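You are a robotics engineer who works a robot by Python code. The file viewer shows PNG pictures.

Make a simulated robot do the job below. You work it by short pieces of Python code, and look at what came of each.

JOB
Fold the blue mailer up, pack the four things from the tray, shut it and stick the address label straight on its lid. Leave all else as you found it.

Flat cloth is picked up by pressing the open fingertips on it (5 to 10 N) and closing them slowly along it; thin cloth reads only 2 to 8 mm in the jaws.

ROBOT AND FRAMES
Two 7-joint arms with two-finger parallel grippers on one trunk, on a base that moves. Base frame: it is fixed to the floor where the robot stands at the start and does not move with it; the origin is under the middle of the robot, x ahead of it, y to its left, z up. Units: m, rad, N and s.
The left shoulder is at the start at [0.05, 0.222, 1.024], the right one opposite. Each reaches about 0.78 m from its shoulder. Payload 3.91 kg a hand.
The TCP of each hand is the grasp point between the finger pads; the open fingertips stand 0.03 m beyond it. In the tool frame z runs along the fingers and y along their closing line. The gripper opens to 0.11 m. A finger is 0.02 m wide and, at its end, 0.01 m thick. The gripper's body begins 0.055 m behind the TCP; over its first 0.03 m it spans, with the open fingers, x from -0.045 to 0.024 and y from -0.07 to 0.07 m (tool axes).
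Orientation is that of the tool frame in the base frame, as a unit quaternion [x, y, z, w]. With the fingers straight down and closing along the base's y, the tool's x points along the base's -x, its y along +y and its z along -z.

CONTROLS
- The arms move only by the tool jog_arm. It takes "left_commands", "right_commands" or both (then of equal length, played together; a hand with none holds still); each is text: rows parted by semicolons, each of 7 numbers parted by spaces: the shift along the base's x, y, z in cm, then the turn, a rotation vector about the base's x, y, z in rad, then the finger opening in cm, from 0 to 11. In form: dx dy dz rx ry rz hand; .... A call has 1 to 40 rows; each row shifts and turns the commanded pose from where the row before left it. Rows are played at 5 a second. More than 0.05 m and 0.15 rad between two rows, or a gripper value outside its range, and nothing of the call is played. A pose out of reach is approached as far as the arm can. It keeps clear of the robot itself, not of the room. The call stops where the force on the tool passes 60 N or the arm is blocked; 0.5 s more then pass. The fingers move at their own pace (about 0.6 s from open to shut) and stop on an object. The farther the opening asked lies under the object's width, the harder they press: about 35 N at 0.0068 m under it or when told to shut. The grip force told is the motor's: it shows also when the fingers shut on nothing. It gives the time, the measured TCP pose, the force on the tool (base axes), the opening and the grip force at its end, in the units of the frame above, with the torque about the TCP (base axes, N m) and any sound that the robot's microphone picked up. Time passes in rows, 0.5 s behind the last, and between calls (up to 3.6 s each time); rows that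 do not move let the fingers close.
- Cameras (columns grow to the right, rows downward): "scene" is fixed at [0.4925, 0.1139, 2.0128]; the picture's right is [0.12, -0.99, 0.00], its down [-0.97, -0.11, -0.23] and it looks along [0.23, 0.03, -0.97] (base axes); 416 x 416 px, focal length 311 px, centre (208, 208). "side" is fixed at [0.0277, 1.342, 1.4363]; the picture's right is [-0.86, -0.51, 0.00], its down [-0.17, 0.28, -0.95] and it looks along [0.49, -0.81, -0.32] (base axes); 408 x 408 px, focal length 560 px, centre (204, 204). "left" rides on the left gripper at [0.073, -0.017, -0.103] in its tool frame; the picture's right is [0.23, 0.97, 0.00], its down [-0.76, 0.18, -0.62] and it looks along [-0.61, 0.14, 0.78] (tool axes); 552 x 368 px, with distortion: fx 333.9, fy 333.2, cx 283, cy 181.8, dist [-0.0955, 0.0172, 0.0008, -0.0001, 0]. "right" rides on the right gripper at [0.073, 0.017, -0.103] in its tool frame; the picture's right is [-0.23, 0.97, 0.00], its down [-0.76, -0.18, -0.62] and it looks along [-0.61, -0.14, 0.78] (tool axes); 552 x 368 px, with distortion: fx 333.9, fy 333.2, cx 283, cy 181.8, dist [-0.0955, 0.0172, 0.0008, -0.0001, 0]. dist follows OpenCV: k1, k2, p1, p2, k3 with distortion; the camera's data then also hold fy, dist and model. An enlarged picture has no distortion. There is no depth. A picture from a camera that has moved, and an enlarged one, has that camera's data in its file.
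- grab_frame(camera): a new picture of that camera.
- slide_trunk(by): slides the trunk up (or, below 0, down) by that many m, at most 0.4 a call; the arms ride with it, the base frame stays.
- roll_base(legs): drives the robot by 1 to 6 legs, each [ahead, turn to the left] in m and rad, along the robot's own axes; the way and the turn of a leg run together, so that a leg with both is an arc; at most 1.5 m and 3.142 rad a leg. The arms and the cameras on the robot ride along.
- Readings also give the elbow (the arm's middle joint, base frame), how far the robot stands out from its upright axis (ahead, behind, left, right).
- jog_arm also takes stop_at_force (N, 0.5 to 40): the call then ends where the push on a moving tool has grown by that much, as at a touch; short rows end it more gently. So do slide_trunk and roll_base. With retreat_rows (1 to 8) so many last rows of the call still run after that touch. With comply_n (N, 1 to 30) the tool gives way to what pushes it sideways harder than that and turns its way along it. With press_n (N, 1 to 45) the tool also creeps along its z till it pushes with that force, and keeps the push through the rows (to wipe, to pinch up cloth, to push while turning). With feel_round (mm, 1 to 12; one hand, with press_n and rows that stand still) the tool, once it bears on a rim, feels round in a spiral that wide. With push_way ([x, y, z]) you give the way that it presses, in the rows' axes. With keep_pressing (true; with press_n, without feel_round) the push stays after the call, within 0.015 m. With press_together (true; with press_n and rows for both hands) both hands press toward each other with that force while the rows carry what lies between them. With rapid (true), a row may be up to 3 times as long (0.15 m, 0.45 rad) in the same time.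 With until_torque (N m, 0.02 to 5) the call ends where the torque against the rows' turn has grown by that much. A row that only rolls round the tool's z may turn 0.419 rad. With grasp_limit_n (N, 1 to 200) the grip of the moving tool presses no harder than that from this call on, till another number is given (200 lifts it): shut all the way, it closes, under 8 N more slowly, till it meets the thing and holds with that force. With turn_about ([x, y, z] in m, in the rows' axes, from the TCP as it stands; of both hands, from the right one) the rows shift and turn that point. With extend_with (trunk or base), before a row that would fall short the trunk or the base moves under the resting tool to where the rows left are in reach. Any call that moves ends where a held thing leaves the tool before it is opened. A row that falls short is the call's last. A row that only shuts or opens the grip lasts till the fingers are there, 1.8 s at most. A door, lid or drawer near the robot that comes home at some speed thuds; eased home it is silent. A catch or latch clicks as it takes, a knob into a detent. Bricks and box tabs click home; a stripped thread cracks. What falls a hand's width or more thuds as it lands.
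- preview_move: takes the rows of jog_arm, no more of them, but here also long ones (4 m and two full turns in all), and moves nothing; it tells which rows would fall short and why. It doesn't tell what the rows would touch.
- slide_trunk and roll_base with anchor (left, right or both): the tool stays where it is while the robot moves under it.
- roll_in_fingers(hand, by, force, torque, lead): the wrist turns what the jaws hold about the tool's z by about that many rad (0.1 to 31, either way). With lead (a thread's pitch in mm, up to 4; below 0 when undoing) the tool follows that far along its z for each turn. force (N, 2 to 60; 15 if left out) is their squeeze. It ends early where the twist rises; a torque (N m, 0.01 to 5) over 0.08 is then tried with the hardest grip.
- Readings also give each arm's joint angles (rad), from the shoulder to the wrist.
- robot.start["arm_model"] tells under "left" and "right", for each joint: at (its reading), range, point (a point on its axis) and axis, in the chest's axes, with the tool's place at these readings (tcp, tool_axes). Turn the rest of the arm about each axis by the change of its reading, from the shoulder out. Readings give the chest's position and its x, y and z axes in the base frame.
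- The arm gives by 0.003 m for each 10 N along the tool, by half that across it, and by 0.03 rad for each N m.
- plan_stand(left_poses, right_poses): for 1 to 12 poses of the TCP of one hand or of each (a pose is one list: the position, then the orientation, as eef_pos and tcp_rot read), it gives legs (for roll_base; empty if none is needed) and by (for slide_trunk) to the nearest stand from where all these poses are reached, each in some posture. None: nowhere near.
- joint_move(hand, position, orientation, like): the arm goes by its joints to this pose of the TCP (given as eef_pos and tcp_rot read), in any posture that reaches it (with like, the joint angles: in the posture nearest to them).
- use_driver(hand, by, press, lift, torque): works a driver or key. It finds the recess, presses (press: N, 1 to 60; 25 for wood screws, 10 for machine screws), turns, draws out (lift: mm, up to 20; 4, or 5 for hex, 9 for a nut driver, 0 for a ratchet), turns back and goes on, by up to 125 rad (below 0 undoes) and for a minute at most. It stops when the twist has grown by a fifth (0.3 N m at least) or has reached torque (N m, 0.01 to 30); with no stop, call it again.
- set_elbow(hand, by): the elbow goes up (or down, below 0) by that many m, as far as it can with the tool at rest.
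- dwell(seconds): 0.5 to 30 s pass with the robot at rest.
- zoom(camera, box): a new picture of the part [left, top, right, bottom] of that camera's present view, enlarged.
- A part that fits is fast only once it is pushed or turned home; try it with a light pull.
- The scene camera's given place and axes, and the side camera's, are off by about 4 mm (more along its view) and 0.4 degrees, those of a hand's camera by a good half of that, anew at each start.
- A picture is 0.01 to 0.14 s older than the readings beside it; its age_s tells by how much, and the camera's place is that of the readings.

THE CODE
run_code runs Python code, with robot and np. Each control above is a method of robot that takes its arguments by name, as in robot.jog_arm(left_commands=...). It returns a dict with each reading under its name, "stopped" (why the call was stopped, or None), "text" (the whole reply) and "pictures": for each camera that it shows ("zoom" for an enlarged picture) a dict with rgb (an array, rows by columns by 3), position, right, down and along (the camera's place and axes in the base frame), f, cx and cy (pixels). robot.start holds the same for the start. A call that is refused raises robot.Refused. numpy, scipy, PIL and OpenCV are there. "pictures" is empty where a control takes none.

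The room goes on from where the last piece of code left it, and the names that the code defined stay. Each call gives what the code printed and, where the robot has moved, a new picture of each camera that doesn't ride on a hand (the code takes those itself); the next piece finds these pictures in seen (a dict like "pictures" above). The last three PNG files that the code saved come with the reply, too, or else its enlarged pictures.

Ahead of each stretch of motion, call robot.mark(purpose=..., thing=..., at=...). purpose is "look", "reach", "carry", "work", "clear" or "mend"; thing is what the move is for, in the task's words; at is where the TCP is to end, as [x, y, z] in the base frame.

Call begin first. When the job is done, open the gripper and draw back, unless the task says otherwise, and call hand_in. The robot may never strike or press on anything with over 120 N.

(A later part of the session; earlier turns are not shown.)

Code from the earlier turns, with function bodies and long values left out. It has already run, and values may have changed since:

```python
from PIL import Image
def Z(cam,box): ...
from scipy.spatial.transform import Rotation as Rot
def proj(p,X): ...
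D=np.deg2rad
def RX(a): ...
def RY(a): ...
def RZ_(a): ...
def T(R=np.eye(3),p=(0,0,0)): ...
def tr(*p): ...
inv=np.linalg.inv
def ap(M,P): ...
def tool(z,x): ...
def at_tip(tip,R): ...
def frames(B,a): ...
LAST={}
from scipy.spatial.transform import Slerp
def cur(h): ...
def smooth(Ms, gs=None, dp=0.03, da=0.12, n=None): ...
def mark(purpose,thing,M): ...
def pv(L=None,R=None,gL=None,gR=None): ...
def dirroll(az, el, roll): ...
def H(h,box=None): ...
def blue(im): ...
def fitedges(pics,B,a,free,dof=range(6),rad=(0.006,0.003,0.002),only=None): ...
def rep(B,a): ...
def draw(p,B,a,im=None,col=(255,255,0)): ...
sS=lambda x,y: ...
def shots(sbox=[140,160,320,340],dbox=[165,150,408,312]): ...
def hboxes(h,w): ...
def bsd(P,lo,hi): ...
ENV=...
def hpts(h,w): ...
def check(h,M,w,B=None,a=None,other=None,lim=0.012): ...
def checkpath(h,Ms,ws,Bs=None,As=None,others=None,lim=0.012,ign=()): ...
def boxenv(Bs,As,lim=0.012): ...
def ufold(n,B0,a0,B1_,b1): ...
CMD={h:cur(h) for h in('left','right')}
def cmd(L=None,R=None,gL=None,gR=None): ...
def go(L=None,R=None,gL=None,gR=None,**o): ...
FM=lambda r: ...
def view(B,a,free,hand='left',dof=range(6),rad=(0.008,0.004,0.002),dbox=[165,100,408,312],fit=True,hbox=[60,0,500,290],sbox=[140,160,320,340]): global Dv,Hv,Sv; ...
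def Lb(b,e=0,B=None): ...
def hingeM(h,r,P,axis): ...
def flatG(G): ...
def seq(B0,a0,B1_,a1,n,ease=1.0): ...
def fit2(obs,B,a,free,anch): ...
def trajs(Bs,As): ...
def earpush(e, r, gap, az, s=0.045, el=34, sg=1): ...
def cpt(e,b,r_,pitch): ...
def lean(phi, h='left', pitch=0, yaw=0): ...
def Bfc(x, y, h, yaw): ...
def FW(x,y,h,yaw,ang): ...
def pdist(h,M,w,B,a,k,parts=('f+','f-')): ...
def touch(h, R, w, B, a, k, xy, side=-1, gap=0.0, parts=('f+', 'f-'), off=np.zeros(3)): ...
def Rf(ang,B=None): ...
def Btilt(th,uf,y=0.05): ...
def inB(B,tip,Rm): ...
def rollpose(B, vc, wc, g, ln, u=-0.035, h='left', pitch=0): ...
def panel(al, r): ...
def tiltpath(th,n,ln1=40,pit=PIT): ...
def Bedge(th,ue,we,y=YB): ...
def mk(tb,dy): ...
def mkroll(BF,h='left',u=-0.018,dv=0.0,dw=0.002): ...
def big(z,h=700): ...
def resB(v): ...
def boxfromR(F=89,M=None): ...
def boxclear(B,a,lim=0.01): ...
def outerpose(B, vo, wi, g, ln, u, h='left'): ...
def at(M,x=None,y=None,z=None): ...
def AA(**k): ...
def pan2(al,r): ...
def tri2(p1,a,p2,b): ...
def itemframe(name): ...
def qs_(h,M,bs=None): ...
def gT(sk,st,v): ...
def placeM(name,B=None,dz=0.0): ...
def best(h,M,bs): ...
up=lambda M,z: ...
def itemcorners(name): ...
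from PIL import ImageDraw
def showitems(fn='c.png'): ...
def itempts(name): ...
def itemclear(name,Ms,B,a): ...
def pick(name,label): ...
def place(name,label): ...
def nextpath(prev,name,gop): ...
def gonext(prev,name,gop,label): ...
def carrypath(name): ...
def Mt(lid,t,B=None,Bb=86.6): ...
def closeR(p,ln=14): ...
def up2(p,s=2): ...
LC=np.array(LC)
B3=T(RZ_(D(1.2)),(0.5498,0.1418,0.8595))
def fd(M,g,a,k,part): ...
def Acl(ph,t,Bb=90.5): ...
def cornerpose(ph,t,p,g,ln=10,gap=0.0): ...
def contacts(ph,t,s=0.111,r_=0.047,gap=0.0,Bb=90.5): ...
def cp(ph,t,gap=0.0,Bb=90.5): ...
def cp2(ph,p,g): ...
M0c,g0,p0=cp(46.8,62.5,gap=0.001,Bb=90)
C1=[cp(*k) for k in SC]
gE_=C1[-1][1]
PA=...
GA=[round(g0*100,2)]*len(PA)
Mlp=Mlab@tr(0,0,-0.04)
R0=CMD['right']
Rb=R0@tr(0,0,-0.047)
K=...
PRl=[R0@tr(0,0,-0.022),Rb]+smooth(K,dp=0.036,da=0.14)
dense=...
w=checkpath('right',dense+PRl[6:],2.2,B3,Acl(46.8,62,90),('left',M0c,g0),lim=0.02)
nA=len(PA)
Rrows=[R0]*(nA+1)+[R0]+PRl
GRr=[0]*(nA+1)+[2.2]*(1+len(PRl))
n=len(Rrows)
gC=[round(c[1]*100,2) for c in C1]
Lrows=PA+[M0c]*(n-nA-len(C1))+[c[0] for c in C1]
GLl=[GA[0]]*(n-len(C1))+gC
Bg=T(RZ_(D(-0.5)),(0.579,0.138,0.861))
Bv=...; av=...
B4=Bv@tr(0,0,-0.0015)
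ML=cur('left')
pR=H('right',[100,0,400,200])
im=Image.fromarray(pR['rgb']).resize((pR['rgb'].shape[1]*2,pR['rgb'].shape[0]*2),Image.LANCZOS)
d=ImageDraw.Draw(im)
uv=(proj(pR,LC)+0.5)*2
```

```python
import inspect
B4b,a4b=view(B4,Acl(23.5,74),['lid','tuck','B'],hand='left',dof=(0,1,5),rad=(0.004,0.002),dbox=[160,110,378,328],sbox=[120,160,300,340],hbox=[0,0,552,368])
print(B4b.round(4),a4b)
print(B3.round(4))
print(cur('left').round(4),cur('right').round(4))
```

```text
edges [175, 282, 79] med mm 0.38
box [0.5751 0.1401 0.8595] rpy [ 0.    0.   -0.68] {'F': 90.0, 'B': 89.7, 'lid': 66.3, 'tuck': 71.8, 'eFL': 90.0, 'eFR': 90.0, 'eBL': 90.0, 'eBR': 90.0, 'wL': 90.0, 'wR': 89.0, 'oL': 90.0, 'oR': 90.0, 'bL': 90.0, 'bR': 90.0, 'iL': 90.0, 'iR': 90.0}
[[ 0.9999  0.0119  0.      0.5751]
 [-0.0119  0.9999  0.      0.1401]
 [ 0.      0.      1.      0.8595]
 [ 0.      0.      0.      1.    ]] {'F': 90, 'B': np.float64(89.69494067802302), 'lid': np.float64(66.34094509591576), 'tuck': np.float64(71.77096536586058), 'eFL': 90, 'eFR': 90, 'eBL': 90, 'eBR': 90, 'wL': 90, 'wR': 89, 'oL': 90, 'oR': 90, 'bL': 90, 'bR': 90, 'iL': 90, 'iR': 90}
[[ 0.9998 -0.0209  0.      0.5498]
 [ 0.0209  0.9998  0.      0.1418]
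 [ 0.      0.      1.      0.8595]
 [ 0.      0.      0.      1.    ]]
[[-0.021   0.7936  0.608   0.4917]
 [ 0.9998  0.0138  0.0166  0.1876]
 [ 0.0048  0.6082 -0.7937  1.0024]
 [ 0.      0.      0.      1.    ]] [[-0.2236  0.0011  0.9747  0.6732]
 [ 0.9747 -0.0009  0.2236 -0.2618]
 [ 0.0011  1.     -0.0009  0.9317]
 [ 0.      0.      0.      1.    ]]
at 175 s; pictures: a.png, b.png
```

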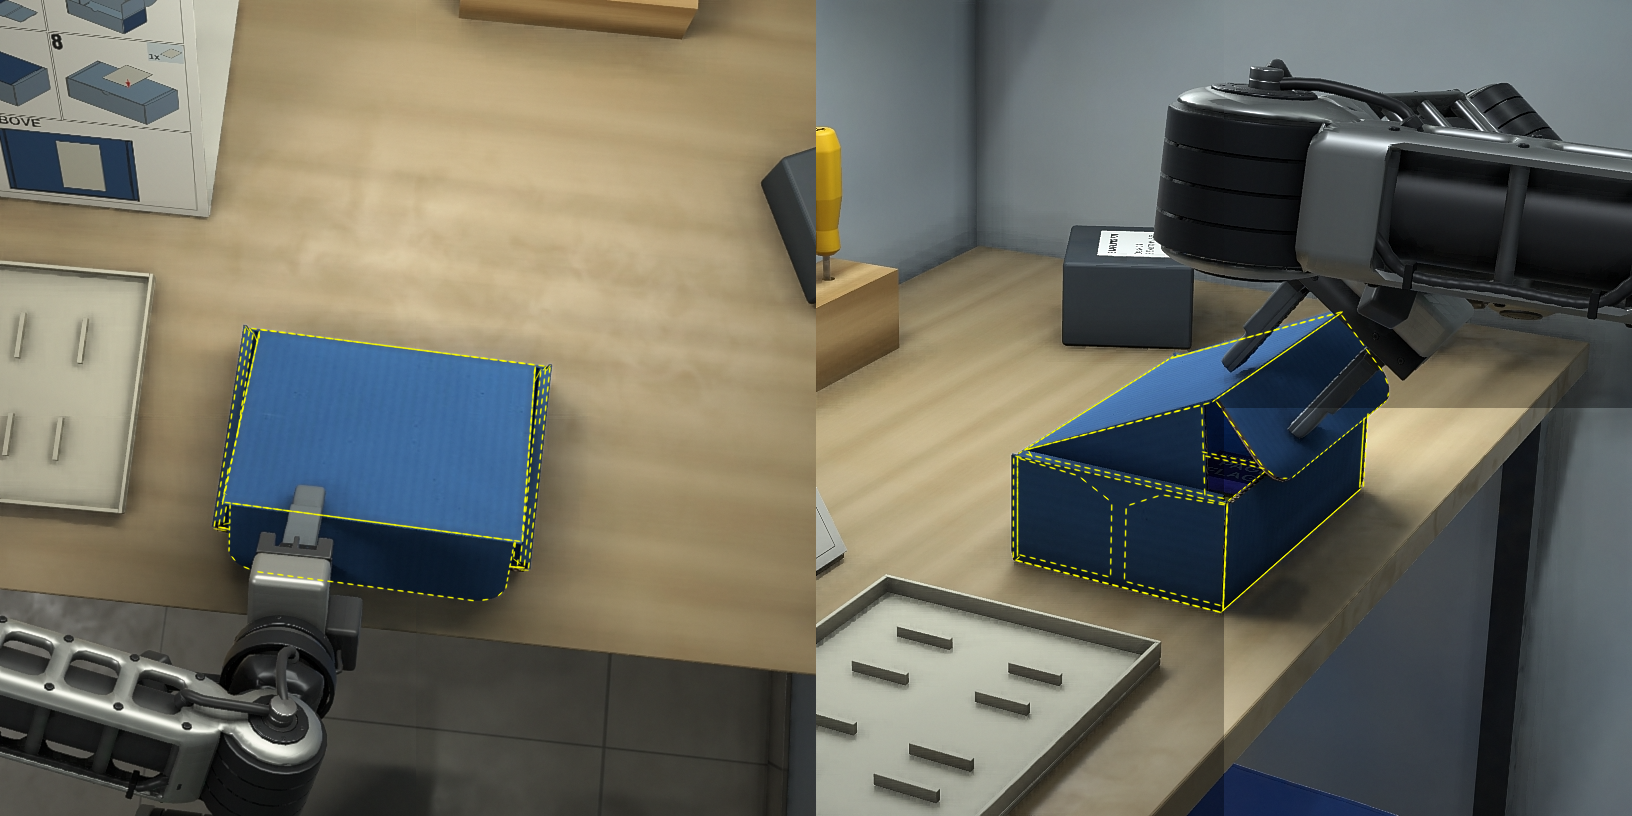

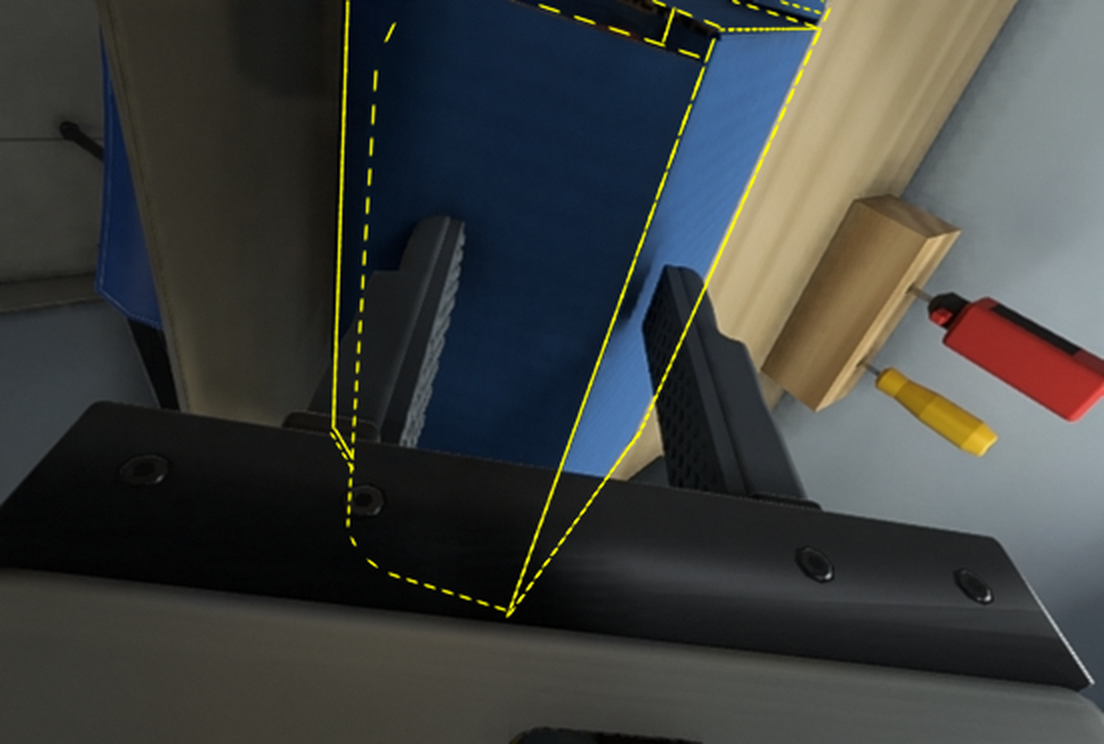

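```python
B4=B4b.copy();a4=a4b
bs=(0.061,0.191,1.18)
print(LAST['r']['text'][:1800])
print(hboxes('right',0.08))
for k,(E,lo,hi) in ENV.items(): print(k,E[:3,3].round(3),np.round(lo,3),np.round(hi,3))
```

```text
time: 175.0
left_eef_pos: [0.4917, 0.1876, 1.0024]
left_tcp_rot: [0.663, 0.676, 0.231, 0.223]
left_ft_force: [-1.0, 0.5, 2.4]
left_wrist_torque: [0.02, 0.08, -0.01]
left_gripper_width: 0.0483
left_finger_force: 0.1
left_joint angles: [1.632, 0.248, -1.717, 1.991, 0.934, -1.574, 0.232]
left_elbow: [0.4086, 0.4656, 1.1945]
right_eef_pos: [0.6732, -0.2618, 0.9317]
right_tcp_rot: [0.441, 0.553, 0.553, 0.44]
right_ft_force: [-0.1, 0.0, -0.5]
right_wrist_torque: [0.02, 0.05, -0.02]
right_gripper_width: 0.022
right_finger_force: 0.0
right_joint angles: [0.426, 0.819, -0.361, 1.038, -0.248, 0.429, 2.679]
right_elbow: [0.2147, -0.2423, 0.9962]
left joints allow a turn about the tool's z of: [3.665, -3.316]
right joints allow a turn about the tool's z of: [0.873, -6.109]
trunk travel left (down, up): [-0.425, 0.058]
robot x, y, heading: [0.0613, 0.1913, 0.006]
stands out: [0.644, 0.293, 0.333, 0.548]
chest position: [0.0612, 0.1911, 1.1799]
chest axes: [[1.0, 0.0009, 0.0003], [-0.0009, 1.0, 0.0], [-0.0003, 0.0, 1.0]]
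[('f+', (-0.01, 0.04, 0), (0.01, 0.0495, 0.03)), ('f+', (-0.01, 0.04, -0.045), (0.01, 0.055, 0)), ('f+', (-0.013, 0.039, -0.055), (0.013, 0.059, -0.045)), ('f-', (-0.01, -0.0495, 0), (0.01, -0.04, 0.03)), ('f-', (-0.01, -0.055, -0.045), (0.01, -0.04, 0)), ('f-', (-0.013, -0.059, -0.055), (0.013, -0.039, -0.045)), ('palm', (-0.024, -0.056, -0.12), (0.024, 0.056, -0.055)), ('motor', (-0.045, -0.025, -0.12), (-0.02, 0.025, -0.06)), ('wrist', (-0.045, -0.045, -0.24), (0.045, 0.045, -0.12)), ('cam', (0.055, -0.0049999999999999975, -0.128), (0.098, 0.039, -0.083)), ('stalk', (0.02, 0.005000000000000001, -0.16), (0.085, 0.029, -0.11))]
table [0.443 0.05  0.   ] [ 0.    -0.428  0.825] [0.61  0.69  0.858]
wall [0. 0. 0.] [-1.  -0.6  0. ] [ 1.2   -0.398  2.   ]
tray [0. 0. 0.] [0.498 0.345 0.85 ] [0.692 0.607 0.893]
disp [ 0.728 -0.254  0.858] [ 0.033 -0.062  0.   ] [0.145 0.062 0.075]
sheet [0.745 0.305 0.858] [0 0 0] [0.02 0.43 0.31]
rack [0. 0. 0.] [ 0.945 -0.08   0.85 ] [1.03  0.125 1.1  ]
at 175 s; pictures: none, as the robot has not moved
```

```python
RB4=B4[:3,:3]
def Rback(pitch,ln,yaw):
    # fingers down, camera left; pitch>0 body toward robot; ln>0 body to the right
    return RB4@RY(D(-pitch))@RX(D(ln))@RZ_(D(yaw))@tool((0,0,-1),(0,1,0))
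def place_back(R,g,v,w,B,a,gap=0.001):
    for u in np.arange(0.14,0.06,-0.0005):
        M=at_tip(ap(B,(u,v,w)),R)
        c=check('right',M,g/100,B,a,None,0.01)
        if c and min(c.values())<=gap*1000:return M,u,c
for pitch in (0,10,20):
  for ln in (15,30,45):
    for yaw in (0,90):
        R=Rback(pitch,ln,yaw)
        g=2.2 if yaw==0 else 5
        M,u,c=place_back(R,g,0.045,0.045,B4,a4)
        print(pitch,ln,yaw,round(u,4),M[:3,3].round(3),best('right',M,bs),c,check('right',M,g/100,None,None,('left',cur('left'),0.048),0.03))
```

```text
0 15 0 0.103 [0.679 0.176 0.933] None {'f-:B': 1, 'f-:lid': 1} {}
0 15 90 0.087 [0.663 0.176 0.933] 2:0.38(q4 0.5,psi 90) {'f+:B': 1, 'f-:B': 1, 'f+:lid': 1, 'f-:lid': 1} {'cam:other f+': 42}
0 30 0 0.103 [0.678 0.169 0.93 ] 4:0.36(q4 0.4,psi 60) {'f-:B': 1, 'f-:lid': 1} {}
0 30 90 0.087 [0.662 0.169 0.93 ] 2:0.54(q4 0.7,psi 90) {'f+:B': 1, 'f-:B': 1, 'f+:lid': 1, 'f-:lid': 1, 'palm:lid': 10} {'f-:table': 29, 'cam:other f+': 45}
0 45 0 0.103 [0.678 0.163 0.926] 4:0.38(q4 0.4,psi 30) {'f-:B': 1, 'motor:B': 4, 'f-:lid': 1, 'palm:lid': 2, 'motor:lid': 3} {}
0 45 90 0.101 [0.676 0.163 0.926] 4:0.42(q4 0.5,psi 45) {'palm:B': 1, 'palm:lid': 1} {'f-:table': 22}
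10 15 0 0.1085 [0.679 0.176 0.933] 2:0.47(q4 0.7,psi 90) {'f-:B': 1, 'f-:lid': 1} {}
10 15 90 0.0925 [0.663 0.176 0.933] 2:0.54(q4 0.9,psi 90) {'f+:B': 1, 'f-:B': 1, 'f+:lid': 1, 'f-:lid': 1} {'cam:other f+': 48, 'stalk:other palm': 48}
10 30 0 0.1085 [0.679 0.169 0.93 ] 2:0.60(q4 0.8,psi 90) {'f-:B': 1, 'f-:lid': 1, 'palm:lid': 6} {}
10 30 90 0.0925 [0.663 0.169 0.93 ] 2:0.67(q4 0.9,psi 90) {'f+:B': 1, 'f-:B': 1, 'f+:lid': 1, 'f-:lid': 1, 'palm:lid': 5, 'cam:lid': 4} {'f-:table': 28, 'cam:other f+': 36}
10 45 0 0.1305 [0.702 0.162 0.925] 4:0.35(q4 0.4,psi 30) {'palm:B': 4, 'palm:lid': 1} {}
10 45 90 0.1225 [0.694 0.162 0.925] 4:0.51(q4 0.5,psi 60) {'cam:lid': 1} {'f-:table': 21}
20 15 0 0.1155 [0.681 0.176 0.932] 2:0.58(q4 1.0,psi 90) {'f-:B': 1, 'f-:lid': 1, 'palm:lid': 5} {'palm:other f+': 58}
20 15 90 0.122 [0.688 0.176 0.932] 2:0.56(q4 0.9,psi 90) {'cam:lid': 1} {'cam:other f+': 27, 'stalk:other f+': 55, 'stalk:other palm': 55}
20 30 0 0.131 [0.698 0.169 0.929] 2:0.63(q4 0.9,psi 90) {'palm:lid': 1} {}
20 30 90 0.14 [0.707 0.169 0.929] 2:0.60(q4 0.8,psi 90) {'cam:lid': 0} {'f-:table': 27, 'cam:other f+': 48}
20 45 0 0.14 [0.708 0.162 0.924] 4:0.62(q4 0.7,psi 90) {'palm:B': -5, 'palm:lid': -5} {}
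20 45 90 0.14 [0.708 0.162 0.924] 4:0.62(q4 0.7,psi 90) {'cam:lid': -8} {'f-:table': 20}
at 175 s; pictures: none, as the robot has not moved
```

```python
def corners(M,g,B):
    Q=inv(B)@M
    return ap(Q,(0,-g/2,0.03)),ap(Q,(0,g/2,0.03)),np.degrees(np.arctan2(Q[0,2],-Q[2,2]))
for nm in('C1','C2','C3'):
    print(nm)
    for c in globals()[nm]:
        M=c[0] if isinstance(c,tuple) else c
        g=c[1] if isinstance(c,tuple) else gE_
        print(np.round(corners(M,g if g<1 else g/100,B3)[0],4),np.round(corners(M,g if g<1 else g/100,B3)[1],4),round(corners(M,g,B3)[2],1),c[1:] if isinstance(c,tuple) else '')
print(gE_)
fc,rc,p=corners(cur('left'),0.0483,B4);print(fc,rc,p)
f=frames(np.eye(4),a4);print('front corner in tuck',ap(inv(f['tuck']),fc),'rear in lid',ap(inv(f['lid']),rc))
Q=inv(B4)@cur('left');print('front outer in tuck',ap(inv(f['tuck'])@Q,(0,-0.0483/2-0.0095,0.03)))
r=robot.dwell(seconds=0.5) if False else None
```

```text
C1
[-0.0696  0.046   0.1578] [-0.0027  0.046   0.1544] -2.9 (np.float64(0.06699204209446996), np.float64(-2.944230667770161))
[-0.0674  0.046   0.1489] [-0.0041  0.046   0.153 ] 3.7 (np.float64(0.06343580185671926), np.float64(3.7406026456539743))
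[-0.0645  0.046   0.1396] [-0.0061  0.046   0.151 ] 11.1 (np.float64(0.05951890455981191), np.float64(11.074227885091823))
[-0.0617  0.046   0.1305] [-0.0088  0.046   0.1482] 18.4 (np.float64(0.05575908586297102), np.float64(18.42317437129578))
[-0.0583  0.046   0.1214] [-0.012   0.046   0.1445] 26.5 (np.float64(0.051763076583430025), np.float64(26.474284011722578))
[-0.0552  0.046   0.1127] [-0.0156  0.046   0.14  ] 34.5 (np.float64(0.04809502567140452), np.float64(34.54808678144587))
[-0.0573  0.046   0.1048] [-0.0195  0.046   0.1344] 38.0 (np.float64(0.04809502567140452), np.float64(38.04808678144585))
C2
[-0.0598  0.046   0.0968] [-0.023   0.046   0.1286] 40.8 (np.float64(0.048627977564260697), np.float64(40.80864639193365))
[-0.0617  0.046   0.0899] [-0.0257  0.046   0.1235] 43.1 (np.float64(0.04915805710809531), np.float64(43.074383873766834))
[-0.0626  0.046   0.0852] [-0.0274  0.046   0.12  ] 44.7 (np.float64(0.0494219987654123), np.float64(44.70913360924369))
C3
[-0.0692  0.046   0.0892] [-0.0284  0.046   0.1147] 32.0 
[-0.0747  0.046   0.0887] [-0.0308  0.046   0.1083] 24.0 
[-0.0791  0.046   0.0872] [-0.0329  0.046   0.1009] 16.5 
[-0.082   0.046   0.0849] [-0.0346  0.046   0.0933] 10.0 
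[-0.0837  0.046   0.0819] [-0.0357  0.046   0.0856] 4.5 
[-0.0843  0.046   0.0785] [-0.0362  0.046   0.0789] 0.5 
[-0.0844  0.046   0.0757] [-0.0364  0.046   0.074 ] -2.0 
[-0.0844  0.046   0.0728] [-0.0363  0.046   0.0711] -2.0 
0.04809502567140452
[-0.0849  0.0467  0.1044] [-0.0466  0.0478  0.1338] 37.441855843054284
front corner in tuck [ 0.0391  0.0467 -0.002 ] rear in lid [ 0.135   0.0478 -0.0059]
front outer in tuck [ 0.0484  0.0465 -0.0037]
at 175 s; pictures: none, as the robot has not moved
```

```python
Rk=Rback(10,25,0)
Mk,u,c=place_back(Rk,2.2,0.05,0.05,B4,a4,gap=0.001);print(u,c,Mk[:3,3],best('right',Mk,bs))
def shiftB(M,du=0,dv=0,dw=0,B=None):
    B=B4 if B is None else B
    M=M.copy();M[:3,3]+=B[:3,:3]@np.array([du,dv,dw]);return M
M0=CMD['right']
Sl=Slerp([0,1],Rot.from_matrix([M0[:3,:3],Mk[:3,:3]]))
W1=T(Sl(0.35).as_matrix(),(0.665,-0.15,0.985));W2=T(Sl(0.85).as_matrix(),(0.678,0.05,0.99));W3=shiftB(Mk,0.008,-0.025,0.015)
PR=smooth([M0,W1,W2,W3,shiftB(Mk,0.002,-0.003,0.001)],dp=0.04,da=0.13)+[Mk]
print(len(PR))
checkpath('right',PR,2.2,B4,a4,('left',cur('left'),0.048),0.02)
for i,M in enumerate(PR):print(i,M[:3,3].round(3),check('right',M,0.022,B4,a4,None,0.02))
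pv(R=PR)
def fold_pose(ph,t,g=0.0483,r_=0.039,gap=0.001,Bb=89.7,v=0.0467):
    f=frames(np.eye(4),Acl(ph,t,Bb));fc=ap(f['tuck'],(r_,v,-0.002))
    from scipy.optimize import brentq
    p=brentq(lambda p:-ap(inv(f['lid']),fc+g*np.array([np.cos(D(p)),0,np.sin(D(p))]))[2]-0.0015-gap,0,70)
    mid=fc+g/2*np.array([np.cos(D(p)),0,np.sin(D(p))])
    R=RB4@RY(D(-p))@tool((0,0,-1),(0,1,0))
    return at_tip(ap(B4,mid),R),p,fc,ap(f['tuck'],(0.066,0,0)),ap(inv(f['lid']),2*mid-fc)[0]
for ph,t,gp in((24,72,0.0044),(25.5,80,0.004),(27,89,0.003),(28.5,98,0.002),(29.5,106,0.001),(26,106,0.001),(22,106,0.0)):
    M,p,fc,tip,s=fold_pose(ph,t,gap=gp);print(ph,t,round(p,1),fc.round(4),tip.round(4),round(s,3),M[:3,3].round(4),best('left',M,bs))
```

```text
0.10749999999999998 {'f-:B': 1, 'f-:lid': 1} [0.6783 0.1762 0.9363] 2:0.56(q4 0.8,psi 90)
14
 clearance right (mm,row): {'f-:B': (1, 14), 'f-:lid': (1, 14), 'palm:lid': (15, 14)}
0 [ 0.67  -0.237  0.951] {}
1 [ 0.667 -0.208  0.968] {}
2 [ 0.666 -0.178  0.98 ] {}
3 [ 0.665 -0.147  0.985] {}
4 [ 0.666 -0.114  0.987] {}
5 [ 0.668 -0.079  0.988] {}
6 [ 0.671 -0.042  0.989] {}
7 [ 0.674 -0.005  0.99 ] {}
8 [0.677 0.032 0.99 ] {}
9 [0.68  0.068 0.988] {}
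10 [0.683 0.105 0.975] {}
11 [0.686 0.141 0.957] {'f-:B': 17, 'f-:lid': 17}
12 [0.68  0.173 0.937] {'f-:B': 3, 'f-:lid': 3, 'palm:lid': 17}
13 [0.678 0.176 0.936] {'f-:B': 1, 'f-:lid': 1, 'palm:lid': 15}
preview: every row is in reach
24 72 37.3 [-0.0847  0.0467  0.1044] [-0.1013  0.      0.083 ] 0.135 [0.492  0.1878 1.0024] 4:0.51(q4 2.0,psi 120)
25.5 80 38.9 [-0.0799  0.0467  0.1049] [-0.0939  0.      0.0818] 0.132 [0.4958 0.1877 1.0029] 4:0.51(q4 2.0,psi 120)
27 89 37.1 [-0.074   0.0467  0.1054] [-0.0849  0.      0.0806] 0.126 [0.5028 0.1876 1.0034] 4:0.54(q4 2.0,psi 120)
28.5 98 32.9 [-0.0677  0.0467  0.1064] [-0.0753  0.      0.0804] 0.117 [0.512  0.1875 1.0042] 4:0.61(q4 1.9,psi 120)
29.5 106 27.6 [-0.062   0.0467  0.107 ] [-0.0664  0.      0.0802] 0.109 [0.5212 0.1874 1.0042] 2:0.64(q4 1.8,psi 120)
26 106 31.1 [-0.0638  0.0467  0.0986] [-0.0665  0.      0.0716] 0.109 [0.5171 0.1875 0.9962] 2:0.63(q4 1.9,psi 120)
22 106 32.9 [-0.0652  0.0467  0.0889] [-0.066   0.      0.0618] 0.107 [0.5144 0.1875 0.9867] 4:0.63(q4 1.9,psi 120)
at 175 s; pictures: scene, side
```

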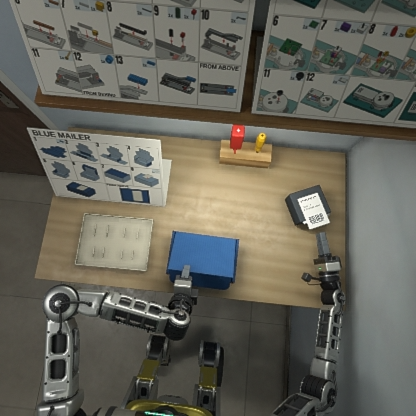

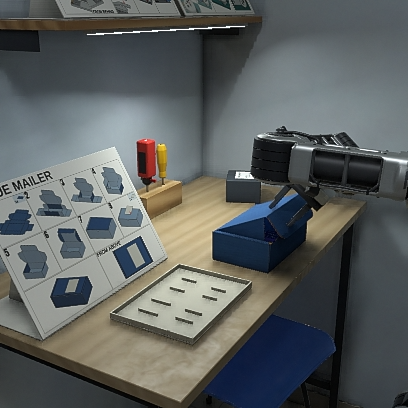

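```python
mark('mend','blue mailer (brace its back wall)',Mk)
r=go(R=PR)
Hr=H('right')
Image.fromarray(draw(Hr,B4,a4)).resize((1104,736),Image.LANCZOS).save('c.png')
```

```text
t 179.1 stopped None chest [0.0607, 0.1899, 1.1842]
  left [0.4933, 0.1875, 1.0018] F [-2.4, -0.4, 1.0] M [0.01, 0.04, -0.03] w 0.0482 gf 0.4 q [1.625, 0.248, -1.724, 1.988, 0.923, -1.567, 0.234] el [0.4002, 0.4662, 1.1966]
  right [0.6784, 0.1763, 0.9351] F [2.9, 0.0, 0.0] M [0.02, -0.02, -0.01] w 0.0217 gf 0.0 q [1.587, 0.122, -1.997, 0.789, 2.203, -0.909, 2.014] el [0.4095, -0.047, 1.1808]
  >> right joints allow a turn about the tool's z of: [1.047, -5.061]
   err right [ 0.1  0.1 -1.2] mm 0.008 rad
at 179 s; pictures: scene, side, c.png
```

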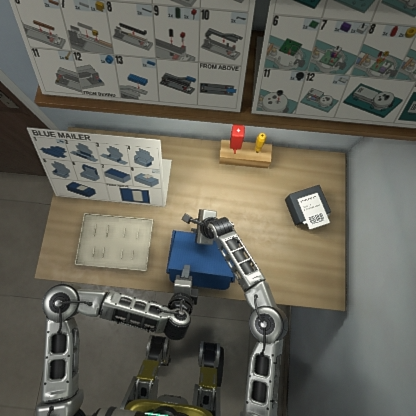

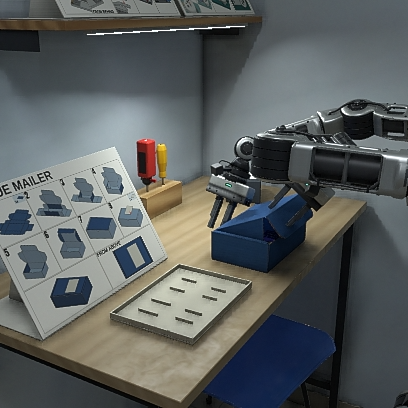

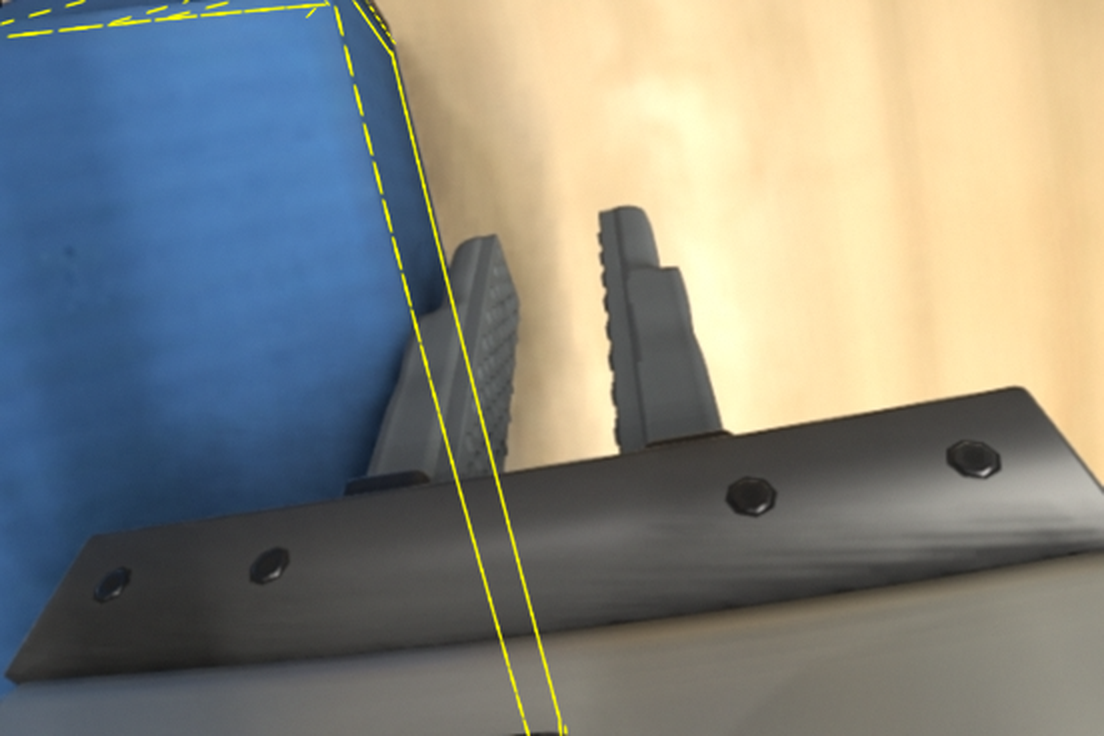

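```python
B5,a5=view(B4,a4,['lid','tuck','B'],hand='left',dof=(0,1,5),rad=(0.006,0.003,0.002),dbox=[160,110,378,328],sbox=[120,160,300,340],hbox=[0,0,552,368])
fc,rc,p=corners(cur('left'),0.0482,B5);print(fc,rc,p)
f=frames(np.eye(4),a5);print('front corner in tuck',ap(inv(f['tuck']),fc),'rear in lid',ap(inv(f['lid']),rc),'tip',ap(f['tuck'],(0.066,0,0)))
print(CMD['left'][:3,3],cur('left')[:3,3])
```

```text
edges [125, 290, 86] med mm 0.44
box [0.5772 0.1406 0.8595] rpy [ 0.    0.   -0.73] {'F': 90.0, 'B': 89.5, 'lid': 66.5, 'tuck': 69.0, 'eFL': 90.0, 'eFR': 90.0, 'eBL': 90.0, 'eBR': 90.0, 'wL': 90.0, 'wR': 89.0, 'oL': 90.0, 'oR': 90.0, 'bL': 90.0, 'bR': 90.0, 'iL': 90.0, 'iR': 90.0}
[-0.0854  0.0461  0.1038] [-0.0471  0.0472  0.1331] 37.33828478596275
front corner in tuck [ 0.0403  0.0461 -0.0002] rear in lid [ 0.1355  0.0472 -0.0048] tip [-0.1035  0.      0.0855]
[0.492  0.1866 1.0027] [0.4933 0.1875 1.0018]
at 179 s; pictures: a.png, b.png
```

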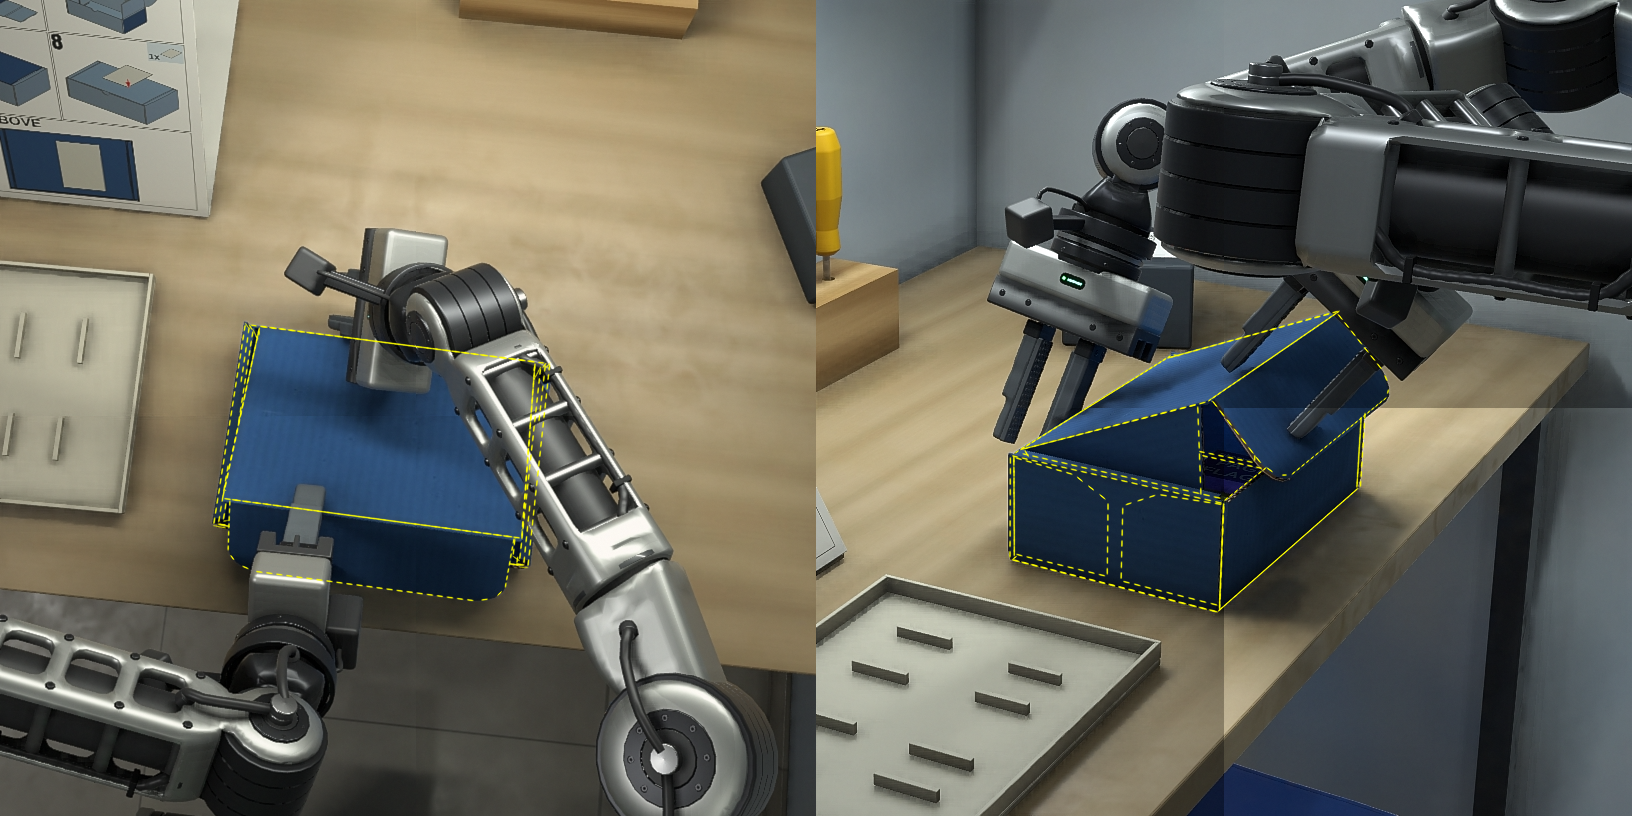

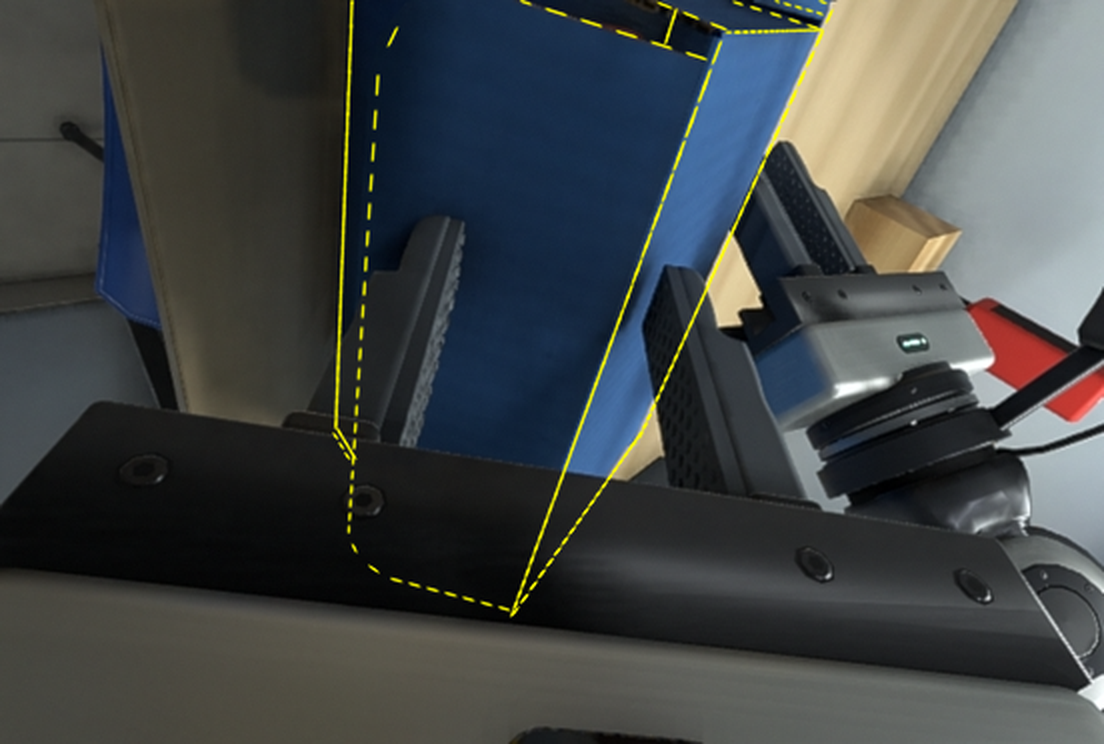

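```python
RB5=B5[:3,:3]
def fpose(ph,t,p,g=0.0482,r_=0.040,Bb=89.5,v=0.046,B=None):
    B=B5 if B is None else B
    f=frames(np.eye(4),Acl(ph,t,Bb));fc=ap(f['tuck'],(r_,v,-0.0012))
    e=np.array([np.cos(D(p)),0,np.sin(D(p))]);R=B[:3,:3]@RY(D(-p))@tool((0,0,-1),(0,1,0))
    print(ph,t,p,'fc',fc.round(4),'tip',ap(f['tuck'],(0.066,0,0)).round(4),'rear in lid',ap(inv(f['lid']),fc+g*e).round(4))
    return at_tip(ap(B,fc+g/2*e),R)
D1=[fpose(25.5,76,37),fpose(27,85,36),fpose(28.3,94,34),fpose(29.2,101,32),fpose(29.6,106,30.5)]
checkpath('left',D1,4.82,None,None,('right',cur('right'),0.022),0.02)
mark('work','blue mailer (fold the tuck flap in)',D1[-1])
r=go(L=D1)
B6,a6=view(B5,Acl(29.6,106,89.5),['lid','tuck','B'],hand='left',dof=(0,1,5),rad=(0.006,0.003,0.002),dbox=[160,110,378,328],sbox=[120,160,300,340],hbox=[0,0,552,368])
fc,rc,p=corners(cur('left'),0.0482,B6);print(fc,rc,p)
f=frames(np.eye(4),a6);print('front corner in tuck',ap(inv(f['tuck']),fc),'rear in lid',ap(inv(f['lid']),rc),'tip',ap(f['tuck'],(0.066,0,0)))
```

```text
25.5 76 37 fc [-0.0817  0.046   0.1054] tip [-0.0973  0.      0.0846] rear in lid [ 0.1326  0.046  -0.0042]
27 85 36 fc [-0.0759  0.046   0.1056] tip [-0.0886  0.      0.0829] rear in lid [ 0.1268  0.046  -0.0032]
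28.3 94 34 fc [-0.0697  0.046   0.1058] tip [-0.0793  0.      0.0816] rear in lid [ 0.12    0.046  -0.0027]
29.2 101 32 fc [-0.0647  0.046   0.1061] tip [-0.0717  0.      0.0811] rear in lid [ 0.1143  0.046  -0.0027]
29.6 106 30.5 fc [-0.0611  0.046   0.106 ] tip [-0.0661  0.      0.0805] rear in lid [ 0.1101  0.046  -0.003 ]
 clearance left (mm,row): {}
t 180.5 stopped None chest [0.0605, 0.1899, 1.1842]
  left [0.5202, 0.1872, 1.0036] F [-4.0, 0.9, 1.5] M [-0.02, 0.12, 0.0] w 0.0487 gf 1.6 q [1.62, 0.269, -1.67, 1.833, 1.07, -1.48, 0.026] el [0.3989, 0.4747, 1.196]
  right [0.6783, 0.1764, 0.9352] F [3.1, -0.4, -0.7] M [0.0, 0.0, -0.01] w 0.0217 gf 0.0 q [1.587, 0.124, -1.998, 0.792, 2.201, -0.906, 2.018] el [0.4095, -0.047, 1.1808]
  >> left joints allow a turn about the tool's z of: [3.142, -3.491]
   err left [-2.  -0.1 -0. ] mm 0.011 rad
edges [170, 296, 116] med mm 0.45
box [0.5772 0.1408 0.8595] rpy [ 0.   0.  -0.8] {'F': 90.0, 'B': 89.6, 'lid': 60.6, 'tuck': 100.7, 'eFL': 90.0, 'eFR': 90.0, 'eBL': 90.0, 'eBR': 90.0, 'wL': 90.0, 'wR': 89.0, 'oL': 90.0, 'oR': 90.0, 'bL': 90.0, 'bR': 90.0, 'iL': 90.0, 'iR': 90.0}
[-0.0636  0.0457  0.1061] [-0.0218  0.0457  0.1301] 29.918402114483367
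front corner in tuck [0.0412 0.0457 0.0003] rear in lid [ 0.1117  0.0457 -0.0012] tip [-0.072   0.      0.0827]
at 180 s; pictures: scene, side, a.png, b.png
```

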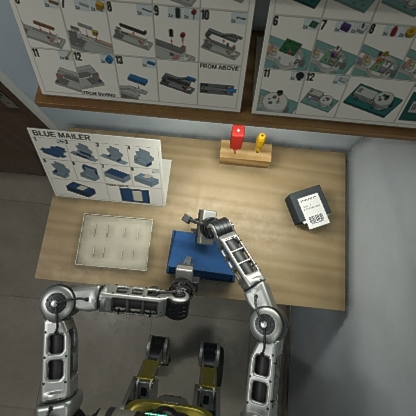

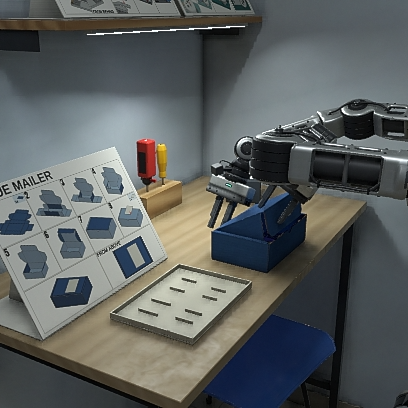

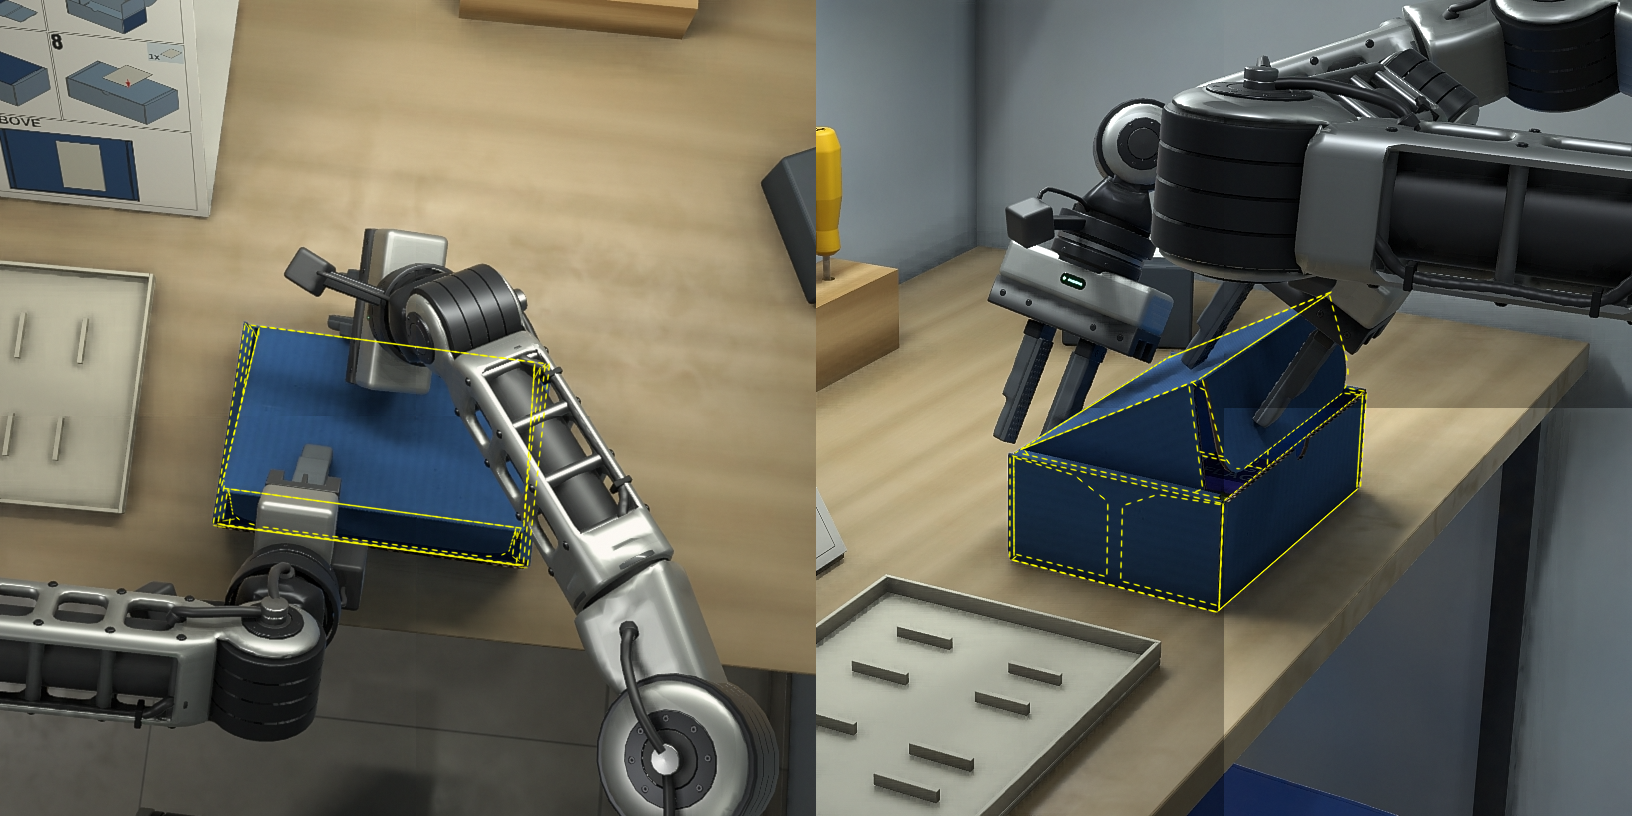

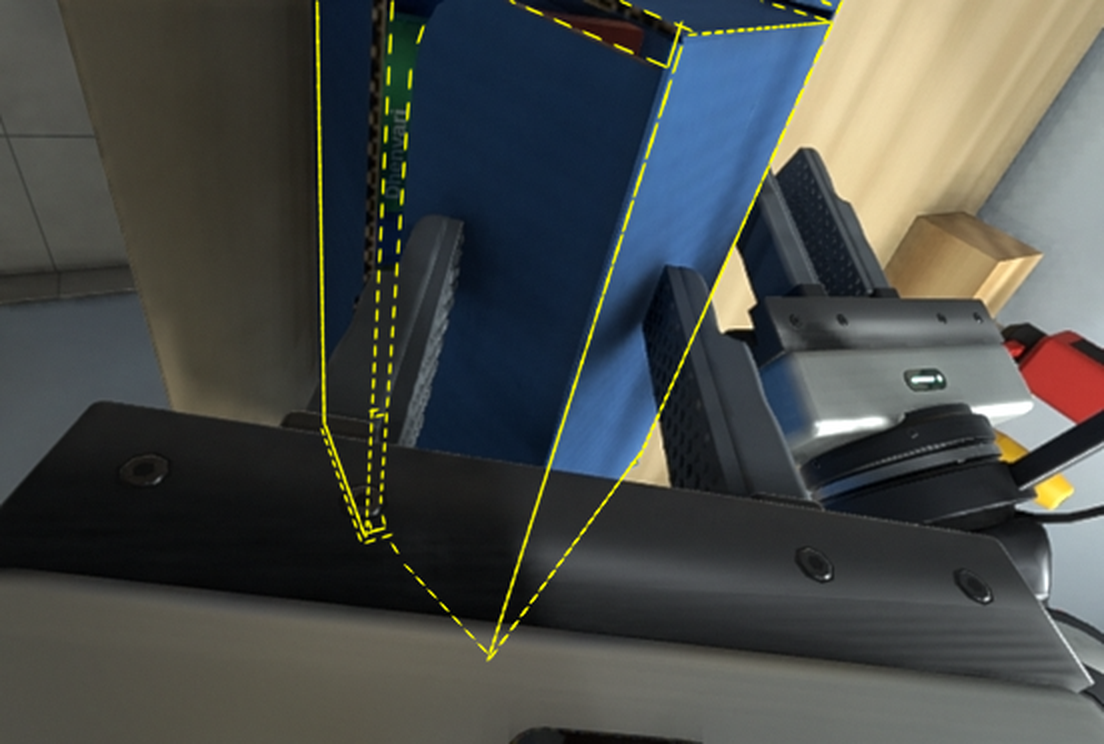

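```python
z1=Z('scene',[195,255,245,305]);z2=Z('left',[140,0,280,140]);z3=Z('side',[250,215,310,275])
def big2(p,n=700,gam=0.6):
    a=(255*(p['rgb']/255.)**gam).astype(np.uint8);return np.array(Image.fromarray(a).resize((n,int(n*a.shape[0]/a.shape[1])),Image.LANCZOS))
Image.fromarray(np.hstack([big2(z1),big2(z3)])).save('a.png');Image.fromarray(big2(z2,1100)).save('b.png')
print(z2['rgb'].shape,z2['f'],z2['cx'],z2['cy'],z1['f'])
```

```text
(372, 552, 3) 833.0 466.7 477.0 2590.5
at 180 s; pictures: a.png, b.png
```

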